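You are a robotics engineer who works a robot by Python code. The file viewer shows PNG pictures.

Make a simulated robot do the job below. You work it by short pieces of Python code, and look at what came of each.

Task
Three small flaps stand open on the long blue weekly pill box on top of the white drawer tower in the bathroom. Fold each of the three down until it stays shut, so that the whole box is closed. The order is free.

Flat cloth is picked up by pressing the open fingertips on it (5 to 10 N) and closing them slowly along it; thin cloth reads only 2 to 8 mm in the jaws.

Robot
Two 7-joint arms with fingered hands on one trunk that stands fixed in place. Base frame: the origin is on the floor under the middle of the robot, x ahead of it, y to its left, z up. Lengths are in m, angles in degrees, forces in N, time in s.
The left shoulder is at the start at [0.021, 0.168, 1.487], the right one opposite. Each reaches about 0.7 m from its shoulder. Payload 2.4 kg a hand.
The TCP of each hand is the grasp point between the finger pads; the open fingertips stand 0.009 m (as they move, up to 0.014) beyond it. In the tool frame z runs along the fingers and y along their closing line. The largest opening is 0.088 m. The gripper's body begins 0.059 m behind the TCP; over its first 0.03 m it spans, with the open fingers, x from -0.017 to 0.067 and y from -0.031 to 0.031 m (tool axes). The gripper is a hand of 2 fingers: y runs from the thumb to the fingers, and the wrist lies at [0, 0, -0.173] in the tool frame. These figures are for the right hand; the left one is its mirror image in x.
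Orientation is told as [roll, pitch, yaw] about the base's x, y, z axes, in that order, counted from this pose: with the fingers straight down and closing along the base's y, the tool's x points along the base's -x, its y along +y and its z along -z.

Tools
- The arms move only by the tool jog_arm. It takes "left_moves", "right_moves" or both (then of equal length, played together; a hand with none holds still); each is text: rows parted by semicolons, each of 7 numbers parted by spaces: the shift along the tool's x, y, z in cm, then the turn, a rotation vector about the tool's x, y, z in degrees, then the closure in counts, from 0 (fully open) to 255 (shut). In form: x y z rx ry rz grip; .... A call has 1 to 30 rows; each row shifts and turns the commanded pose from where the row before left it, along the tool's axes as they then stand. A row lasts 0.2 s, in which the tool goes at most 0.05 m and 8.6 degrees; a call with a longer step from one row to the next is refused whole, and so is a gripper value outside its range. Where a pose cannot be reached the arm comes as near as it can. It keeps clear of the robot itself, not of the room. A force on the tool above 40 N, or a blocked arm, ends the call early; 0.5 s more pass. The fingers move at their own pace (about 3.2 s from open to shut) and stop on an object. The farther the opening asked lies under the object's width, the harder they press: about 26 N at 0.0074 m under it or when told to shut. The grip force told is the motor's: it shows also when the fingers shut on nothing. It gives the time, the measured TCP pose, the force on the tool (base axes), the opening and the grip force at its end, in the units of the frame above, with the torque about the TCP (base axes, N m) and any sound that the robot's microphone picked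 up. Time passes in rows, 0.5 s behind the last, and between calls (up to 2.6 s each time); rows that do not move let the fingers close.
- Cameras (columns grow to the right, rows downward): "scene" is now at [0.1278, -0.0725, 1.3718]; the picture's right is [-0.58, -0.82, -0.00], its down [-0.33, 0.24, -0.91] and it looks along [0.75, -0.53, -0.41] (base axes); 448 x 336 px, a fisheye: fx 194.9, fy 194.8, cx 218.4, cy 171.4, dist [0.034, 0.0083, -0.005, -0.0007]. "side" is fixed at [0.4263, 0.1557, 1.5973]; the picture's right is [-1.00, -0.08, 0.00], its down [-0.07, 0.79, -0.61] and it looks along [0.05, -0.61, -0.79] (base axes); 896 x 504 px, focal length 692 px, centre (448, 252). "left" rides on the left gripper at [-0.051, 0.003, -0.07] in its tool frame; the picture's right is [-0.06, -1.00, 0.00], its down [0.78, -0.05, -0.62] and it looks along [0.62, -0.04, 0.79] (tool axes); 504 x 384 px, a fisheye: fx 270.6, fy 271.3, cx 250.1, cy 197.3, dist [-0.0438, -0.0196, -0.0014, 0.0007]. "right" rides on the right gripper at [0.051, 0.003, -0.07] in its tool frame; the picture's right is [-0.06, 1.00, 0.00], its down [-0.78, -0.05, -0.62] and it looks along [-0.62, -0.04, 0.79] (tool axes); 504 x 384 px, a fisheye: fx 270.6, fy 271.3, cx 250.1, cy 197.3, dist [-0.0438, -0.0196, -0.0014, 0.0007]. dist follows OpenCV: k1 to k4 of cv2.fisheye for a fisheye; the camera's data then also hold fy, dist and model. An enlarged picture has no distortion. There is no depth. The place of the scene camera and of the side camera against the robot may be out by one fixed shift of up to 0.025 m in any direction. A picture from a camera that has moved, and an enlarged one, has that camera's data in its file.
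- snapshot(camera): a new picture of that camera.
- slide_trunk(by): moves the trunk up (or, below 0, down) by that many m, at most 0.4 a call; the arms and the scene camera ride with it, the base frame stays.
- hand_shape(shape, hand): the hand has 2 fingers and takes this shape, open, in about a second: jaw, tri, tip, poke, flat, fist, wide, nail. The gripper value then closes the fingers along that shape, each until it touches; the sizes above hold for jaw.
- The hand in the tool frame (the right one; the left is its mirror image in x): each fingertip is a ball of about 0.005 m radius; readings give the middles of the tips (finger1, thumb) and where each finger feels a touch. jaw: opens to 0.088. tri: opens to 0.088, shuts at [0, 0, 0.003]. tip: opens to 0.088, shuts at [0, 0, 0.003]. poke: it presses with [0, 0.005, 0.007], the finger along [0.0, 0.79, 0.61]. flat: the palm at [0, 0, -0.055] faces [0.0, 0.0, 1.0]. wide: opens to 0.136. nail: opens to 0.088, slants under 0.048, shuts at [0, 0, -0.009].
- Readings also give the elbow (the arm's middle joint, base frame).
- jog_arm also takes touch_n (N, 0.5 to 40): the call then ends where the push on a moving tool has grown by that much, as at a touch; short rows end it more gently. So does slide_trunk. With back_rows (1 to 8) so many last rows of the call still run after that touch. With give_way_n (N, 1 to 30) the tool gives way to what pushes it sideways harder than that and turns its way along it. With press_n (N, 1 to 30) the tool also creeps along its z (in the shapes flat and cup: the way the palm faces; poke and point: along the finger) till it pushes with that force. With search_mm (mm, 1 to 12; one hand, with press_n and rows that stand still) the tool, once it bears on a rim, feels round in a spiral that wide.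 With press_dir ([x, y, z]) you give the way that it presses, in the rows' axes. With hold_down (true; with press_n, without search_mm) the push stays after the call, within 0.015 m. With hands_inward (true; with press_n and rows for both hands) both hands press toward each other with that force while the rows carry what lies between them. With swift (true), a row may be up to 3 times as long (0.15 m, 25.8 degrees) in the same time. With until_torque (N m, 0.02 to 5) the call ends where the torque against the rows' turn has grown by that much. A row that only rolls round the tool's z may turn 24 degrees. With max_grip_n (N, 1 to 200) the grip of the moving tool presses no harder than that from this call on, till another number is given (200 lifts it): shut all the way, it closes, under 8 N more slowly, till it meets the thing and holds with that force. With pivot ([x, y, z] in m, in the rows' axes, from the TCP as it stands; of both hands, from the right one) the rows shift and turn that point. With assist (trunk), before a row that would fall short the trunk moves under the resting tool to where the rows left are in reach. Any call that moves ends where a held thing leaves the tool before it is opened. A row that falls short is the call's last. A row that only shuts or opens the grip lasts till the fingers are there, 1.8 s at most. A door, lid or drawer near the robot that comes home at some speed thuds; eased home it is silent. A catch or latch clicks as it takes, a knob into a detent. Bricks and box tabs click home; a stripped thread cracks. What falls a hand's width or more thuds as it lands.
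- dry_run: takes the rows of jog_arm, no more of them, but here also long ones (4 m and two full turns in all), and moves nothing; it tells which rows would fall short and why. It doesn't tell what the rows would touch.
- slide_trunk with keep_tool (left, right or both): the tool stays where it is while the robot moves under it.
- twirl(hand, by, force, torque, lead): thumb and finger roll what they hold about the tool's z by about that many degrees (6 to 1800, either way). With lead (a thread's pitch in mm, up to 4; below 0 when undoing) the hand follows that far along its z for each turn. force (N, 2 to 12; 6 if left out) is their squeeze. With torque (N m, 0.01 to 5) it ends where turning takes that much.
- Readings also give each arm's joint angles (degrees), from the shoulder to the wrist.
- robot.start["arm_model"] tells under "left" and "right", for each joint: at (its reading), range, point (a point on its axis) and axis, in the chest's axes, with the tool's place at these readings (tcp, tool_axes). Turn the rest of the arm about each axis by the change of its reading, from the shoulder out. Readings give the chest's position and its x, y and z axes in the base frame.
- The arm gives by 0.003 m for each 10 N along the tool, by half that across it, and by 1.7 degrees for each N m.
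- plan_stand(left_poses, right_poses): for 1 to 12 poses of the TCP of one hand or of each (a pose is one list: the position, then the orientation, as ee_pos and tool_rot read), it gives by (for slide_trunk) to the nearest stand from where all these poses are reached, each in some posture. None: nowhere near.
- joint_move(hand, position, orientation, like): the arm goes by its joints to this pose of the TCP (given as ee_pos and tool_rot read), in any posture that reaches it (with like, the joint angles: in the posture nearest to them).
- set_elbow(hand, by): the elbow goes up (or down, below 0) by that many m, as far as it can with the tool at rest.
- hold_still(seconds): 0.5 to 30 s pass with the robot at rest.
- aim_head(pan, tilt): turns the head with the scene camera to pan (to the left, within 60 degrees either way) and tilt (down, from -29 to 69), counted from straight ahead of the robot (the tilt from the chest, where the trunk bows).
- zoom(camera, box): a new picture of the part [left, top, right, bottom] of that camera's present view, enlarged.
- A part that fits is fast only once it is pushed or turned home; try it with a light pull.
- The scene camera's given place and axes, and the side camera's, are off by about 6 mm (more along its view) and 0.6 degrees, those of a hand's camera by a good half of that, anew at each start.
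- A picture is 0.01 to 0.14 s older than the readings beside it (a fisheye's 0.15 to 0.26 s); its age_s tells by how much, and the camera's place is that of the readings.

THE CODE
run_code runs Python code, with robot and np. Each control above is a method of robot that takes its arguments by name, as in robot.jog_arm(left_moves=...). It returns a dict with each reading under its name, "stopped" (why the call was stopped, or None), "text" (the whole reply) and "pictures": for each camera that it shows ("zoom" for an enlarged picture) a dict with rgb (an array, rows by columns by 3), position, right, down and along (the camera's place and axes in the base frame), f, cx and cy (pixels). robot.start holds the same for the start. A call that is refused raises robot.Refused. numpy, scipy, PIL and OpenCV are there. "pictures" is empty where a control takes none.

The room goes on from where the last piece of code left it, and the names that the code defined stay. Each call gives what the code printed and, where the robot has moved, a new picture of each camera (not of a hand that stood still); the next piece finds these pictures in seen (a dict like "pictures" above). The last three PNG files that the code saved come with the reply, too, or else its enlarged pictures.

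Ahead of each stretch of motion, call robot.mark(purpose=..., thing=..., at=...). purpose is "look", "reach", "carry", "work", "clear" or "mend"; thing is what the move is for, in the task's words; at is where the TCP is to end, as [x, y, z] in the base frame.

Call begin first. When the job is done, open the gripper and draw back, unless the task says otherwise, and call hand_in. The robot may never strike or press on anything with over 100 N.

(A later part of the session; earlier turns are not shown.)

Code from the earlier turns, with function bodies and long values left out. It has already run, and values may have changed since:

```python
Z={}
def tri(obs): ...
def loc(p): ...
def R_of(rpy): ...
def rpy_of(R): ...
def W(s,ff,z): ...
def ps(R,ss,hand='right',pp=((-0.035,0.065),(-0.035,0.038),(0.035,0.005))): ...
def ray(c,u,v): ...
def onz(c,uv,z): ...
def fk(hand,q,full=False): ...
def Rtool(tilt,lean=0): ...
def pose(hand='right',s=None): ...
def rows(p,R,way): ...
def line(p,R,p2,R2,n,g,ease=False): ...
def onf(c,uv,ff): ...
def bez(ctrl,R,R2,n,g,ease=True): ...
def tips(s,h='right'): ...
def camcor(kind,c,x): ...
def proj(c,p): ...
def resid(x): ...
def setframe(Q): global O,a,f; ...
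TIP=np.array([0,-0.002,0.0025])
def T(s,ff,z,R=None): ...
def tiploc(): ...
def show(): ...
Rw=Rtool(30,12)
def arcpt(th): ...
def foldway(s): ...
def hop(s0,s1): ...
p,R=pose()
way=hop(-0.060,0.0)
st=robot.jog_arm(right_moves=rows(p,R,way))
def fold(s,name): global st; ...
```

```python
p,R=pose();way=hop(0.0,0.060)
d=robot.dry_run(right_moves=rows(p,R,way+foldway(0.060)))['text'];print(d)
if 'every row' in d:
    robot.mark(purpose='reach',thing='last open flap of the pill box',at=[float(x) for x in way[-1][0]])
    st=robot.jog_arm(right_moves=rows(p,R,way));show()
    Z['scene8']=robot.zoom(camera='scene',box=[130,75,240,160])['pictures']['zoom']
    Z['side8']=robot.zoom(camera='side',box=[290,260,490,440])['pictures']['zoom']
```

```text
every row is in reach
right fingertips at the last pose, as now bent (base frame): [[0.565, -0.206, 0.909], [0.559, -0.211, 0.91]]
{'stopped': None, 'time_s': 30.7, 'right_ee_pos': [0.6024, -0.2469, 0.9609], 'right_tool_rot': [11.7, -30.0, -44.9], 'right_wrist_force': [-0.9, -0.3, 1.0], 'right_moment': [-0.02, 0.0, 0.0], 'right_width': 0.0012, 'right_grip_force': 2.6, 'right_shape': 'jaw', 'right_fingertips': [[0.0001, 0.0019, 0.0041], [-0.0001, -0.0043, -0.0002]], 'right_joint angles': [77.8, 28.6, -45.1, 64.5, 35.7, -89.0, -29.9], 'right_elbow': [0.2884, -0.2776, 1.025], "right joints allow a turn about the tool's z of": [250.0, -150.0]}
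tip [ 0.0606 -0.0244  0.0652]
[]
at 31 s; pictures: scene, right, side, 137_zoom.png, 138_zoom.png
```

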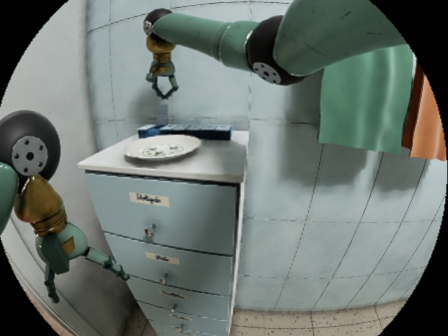

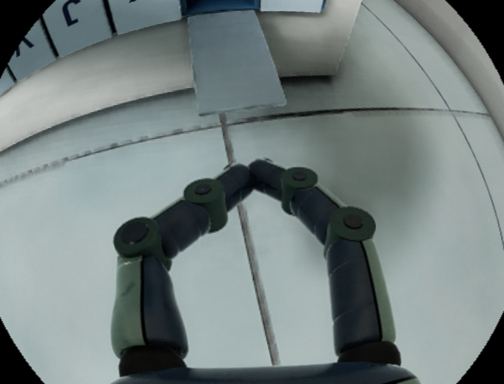

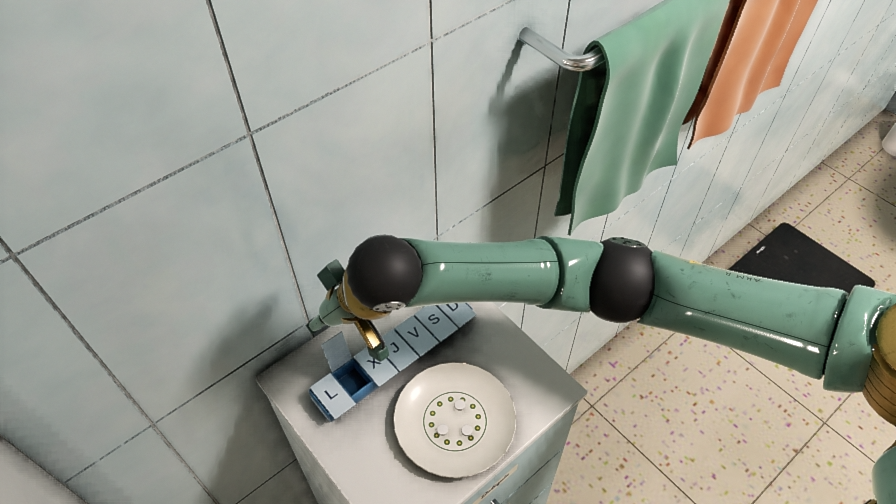

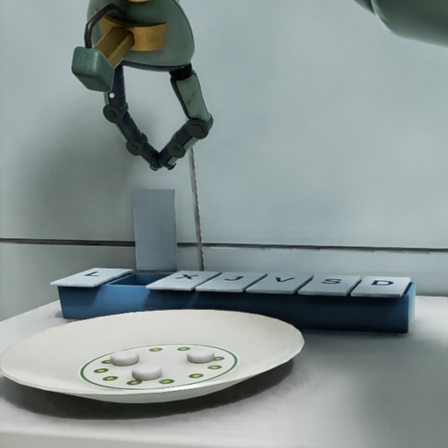

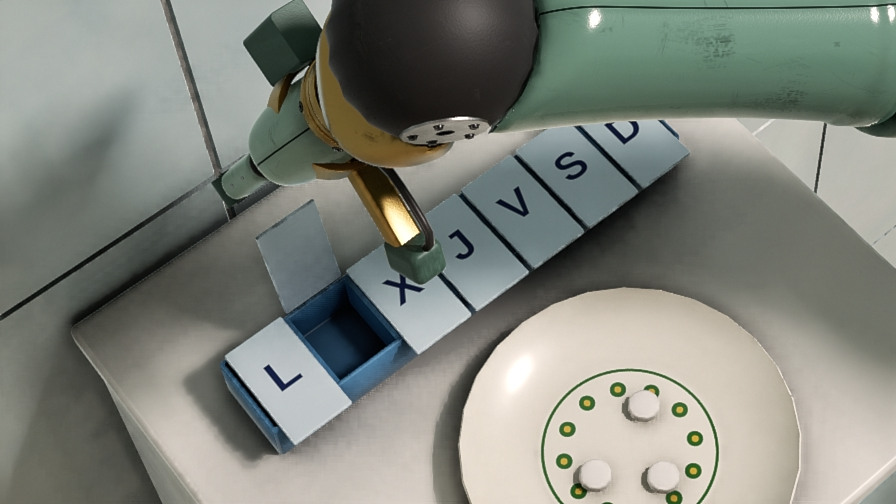

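```python
fold(0.060,'last open flap of the pill box')
Z['scene9']=robot.zoom(camera='scene',box=[125,100,195,150])['pictures']['zoom']
Z['right9']=robot.zoom(camera='right',box=[150,70,370,280])['pictures']['zoom']
```

```text
{'stopped': "stopped in row 25 (right hand): the force on the tool changed by as much as was asked; the commanded pose now lies on the row's line, as far along as the tool got", 'time_s': 36.9, 'right_ee_pos': [0.5632, -0.2037, 0.9035], 'right_tool_rot': [12.2, -30.1, -45.0], 'right_wrist_force': [-0.2, -0.1, 2.9], 'right_moment': [0.0, -0.01, 0.02], 'right_width': 0.003, 'right_grip_force': 3.0, 'right_shape': 'jaw', 'right_fingertips': [[0.0002, 0.0018, 0.0032], [-0.0001, -0.0043, -0.0002]], 'right_joint angles': [65.6, 30.9, -46.3, 82.6, 32.0, -91.4, -17.7], 'right_elbow': [0.2655, -0.2888, 0.9804], "right joints allow a turn about the tool's z of": [240.0, -170.0]}
tip [0.0633 0.0341 0.0081]
['heard: thud', "stopped in row 25 (right hand): the force on the tool changed by as much as was asked; the commanded pose now lies on the row's line, as far along as the tool got"]
at 37 s; pictures: scene, right, side, 141_zoom.png, 142_zoom.png
```

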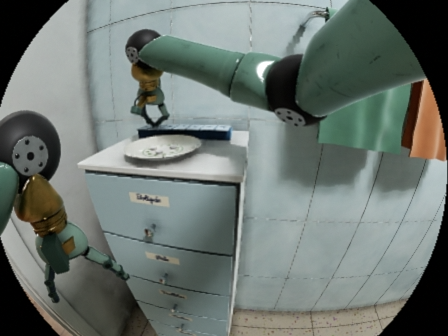

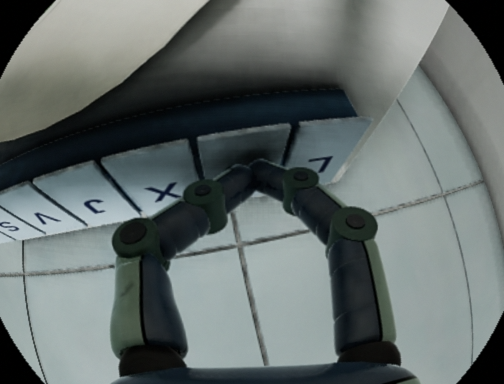

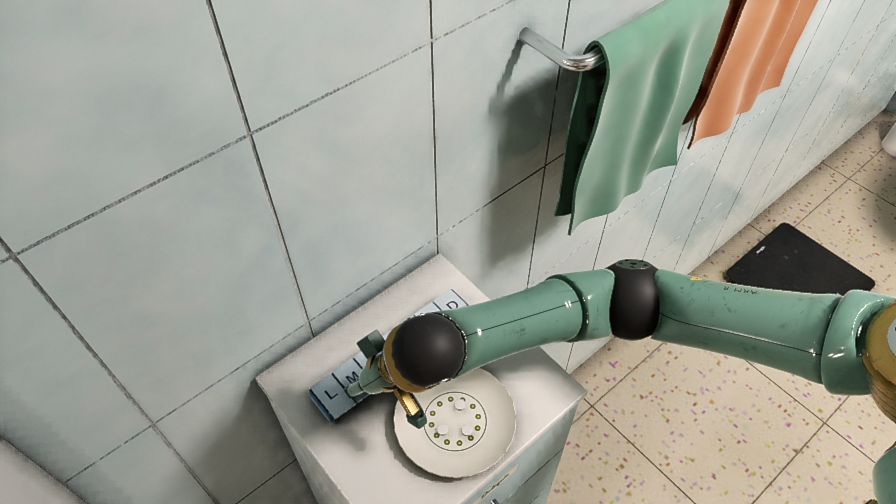

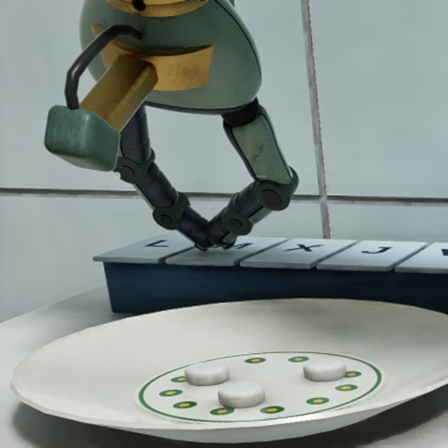

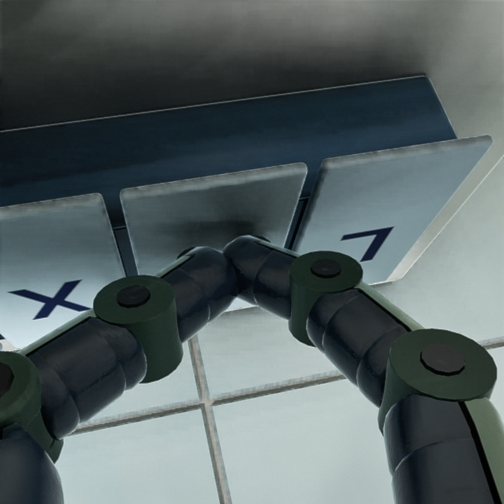

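```python
p,R=pose()
way=bez([p,T(0.058,0.04,0.085),T(-0.05,0.07,0.135)],R,Rw,15,0)
way=[(q,Rq,255 if i<3 else 0) for i,(q,Rq,g) in enumerate(way)]
d=robot.dry_run(right_moves=rows(p,R,way))['text'];print(d)
if 'every row' in d:
    robot.mark(purpose='clear',thing='pill box',at=[float(x) for x in way[-1][0]])
    st=robot.jog_arm(right_moves=rows(p,R,way));show()
    Z['sceneE']=robot.zoom(camera='scene',box=[134,105,236,165])['pictures']['zoom']
    Z['sideE']=robot.zoom(camera='side',box=[290,260,490,440])['pictures']['zoom']
```

```text
every row is in reach
right fingertips at the last pose, as now bent (base frame): [[0.46, -0.258, 1.03], [0.454, -0.262, 1.031]]
{'stopped': None, 'time_s': 40.3, 'right_ee_pos': [0.4574, -0.2585, 1.0299], 'right_tool_rot': [11.6, -30.3, -44.8], 'right_wrist_force': [-0.2, 0.3, 0.0], 'right_moment': [0.0, -0.01, 0.01], 'right_width': 0.0862, 'right_grip_force': 0.1, 'right_shape': 'jaw', 'right_fingertips': [[0.0004, 0.0504, 0.0047], [-0.0002, -0.0493, 0.003]], 'right_joint angles': [82.7, 56.4, -51.9, 111.1, 60.2, -105.9, -8.0], 'right_elbow': [0.2151, -0.3811, 1.0649], "right joints allow a turn about the tool's z of": [180.0, -170.0]}
tip [-0.0481  0.0693  0.1328]
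[]
at 40 s; pictures: scene, right, side, 146_zoom.png, 147_zoom.png
```

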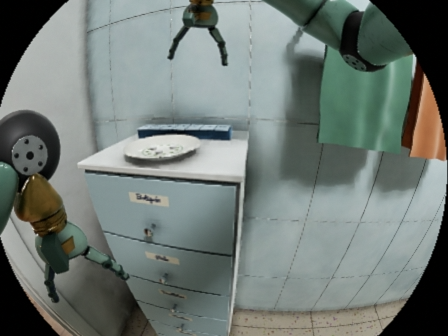

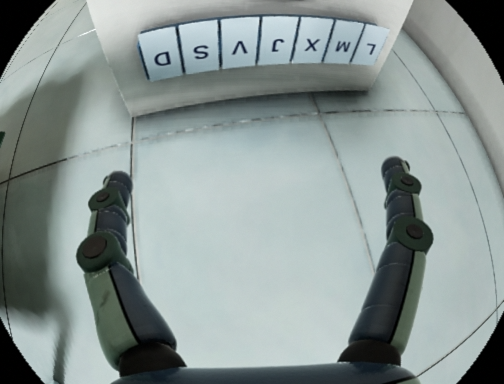

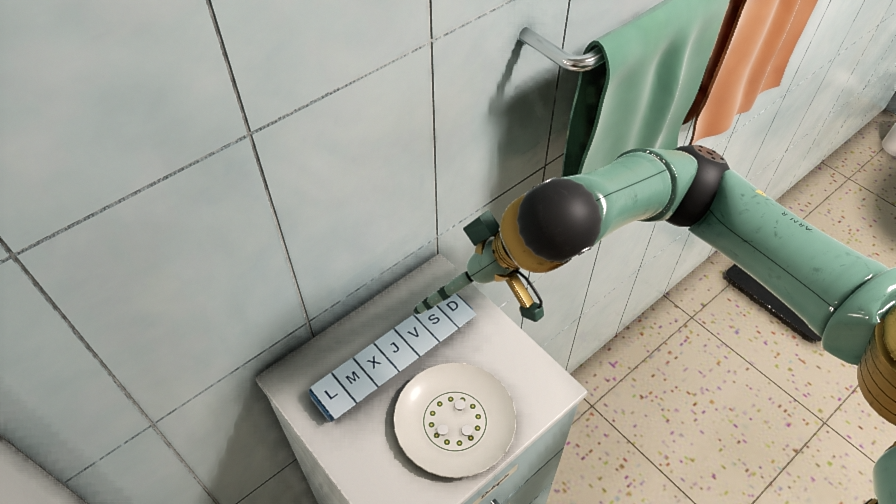

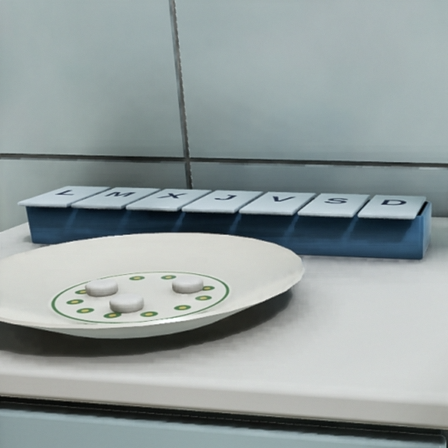

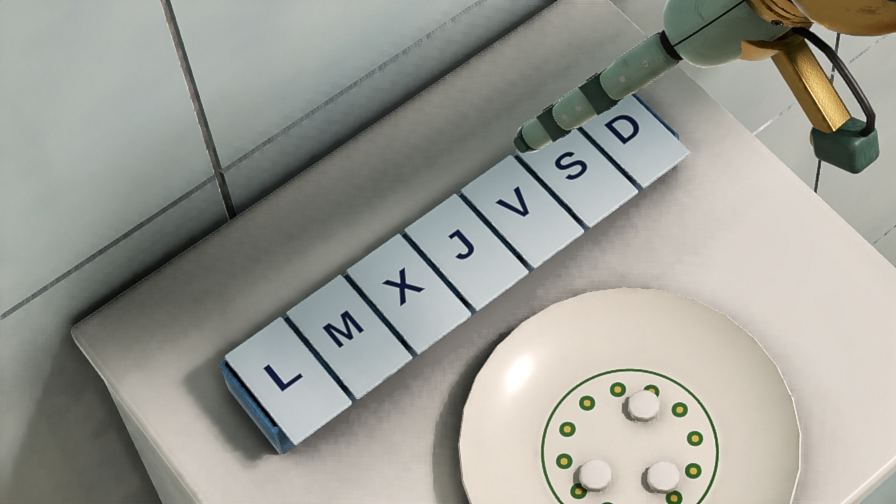

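Request:
hand_in()

```text
Handed in.
```

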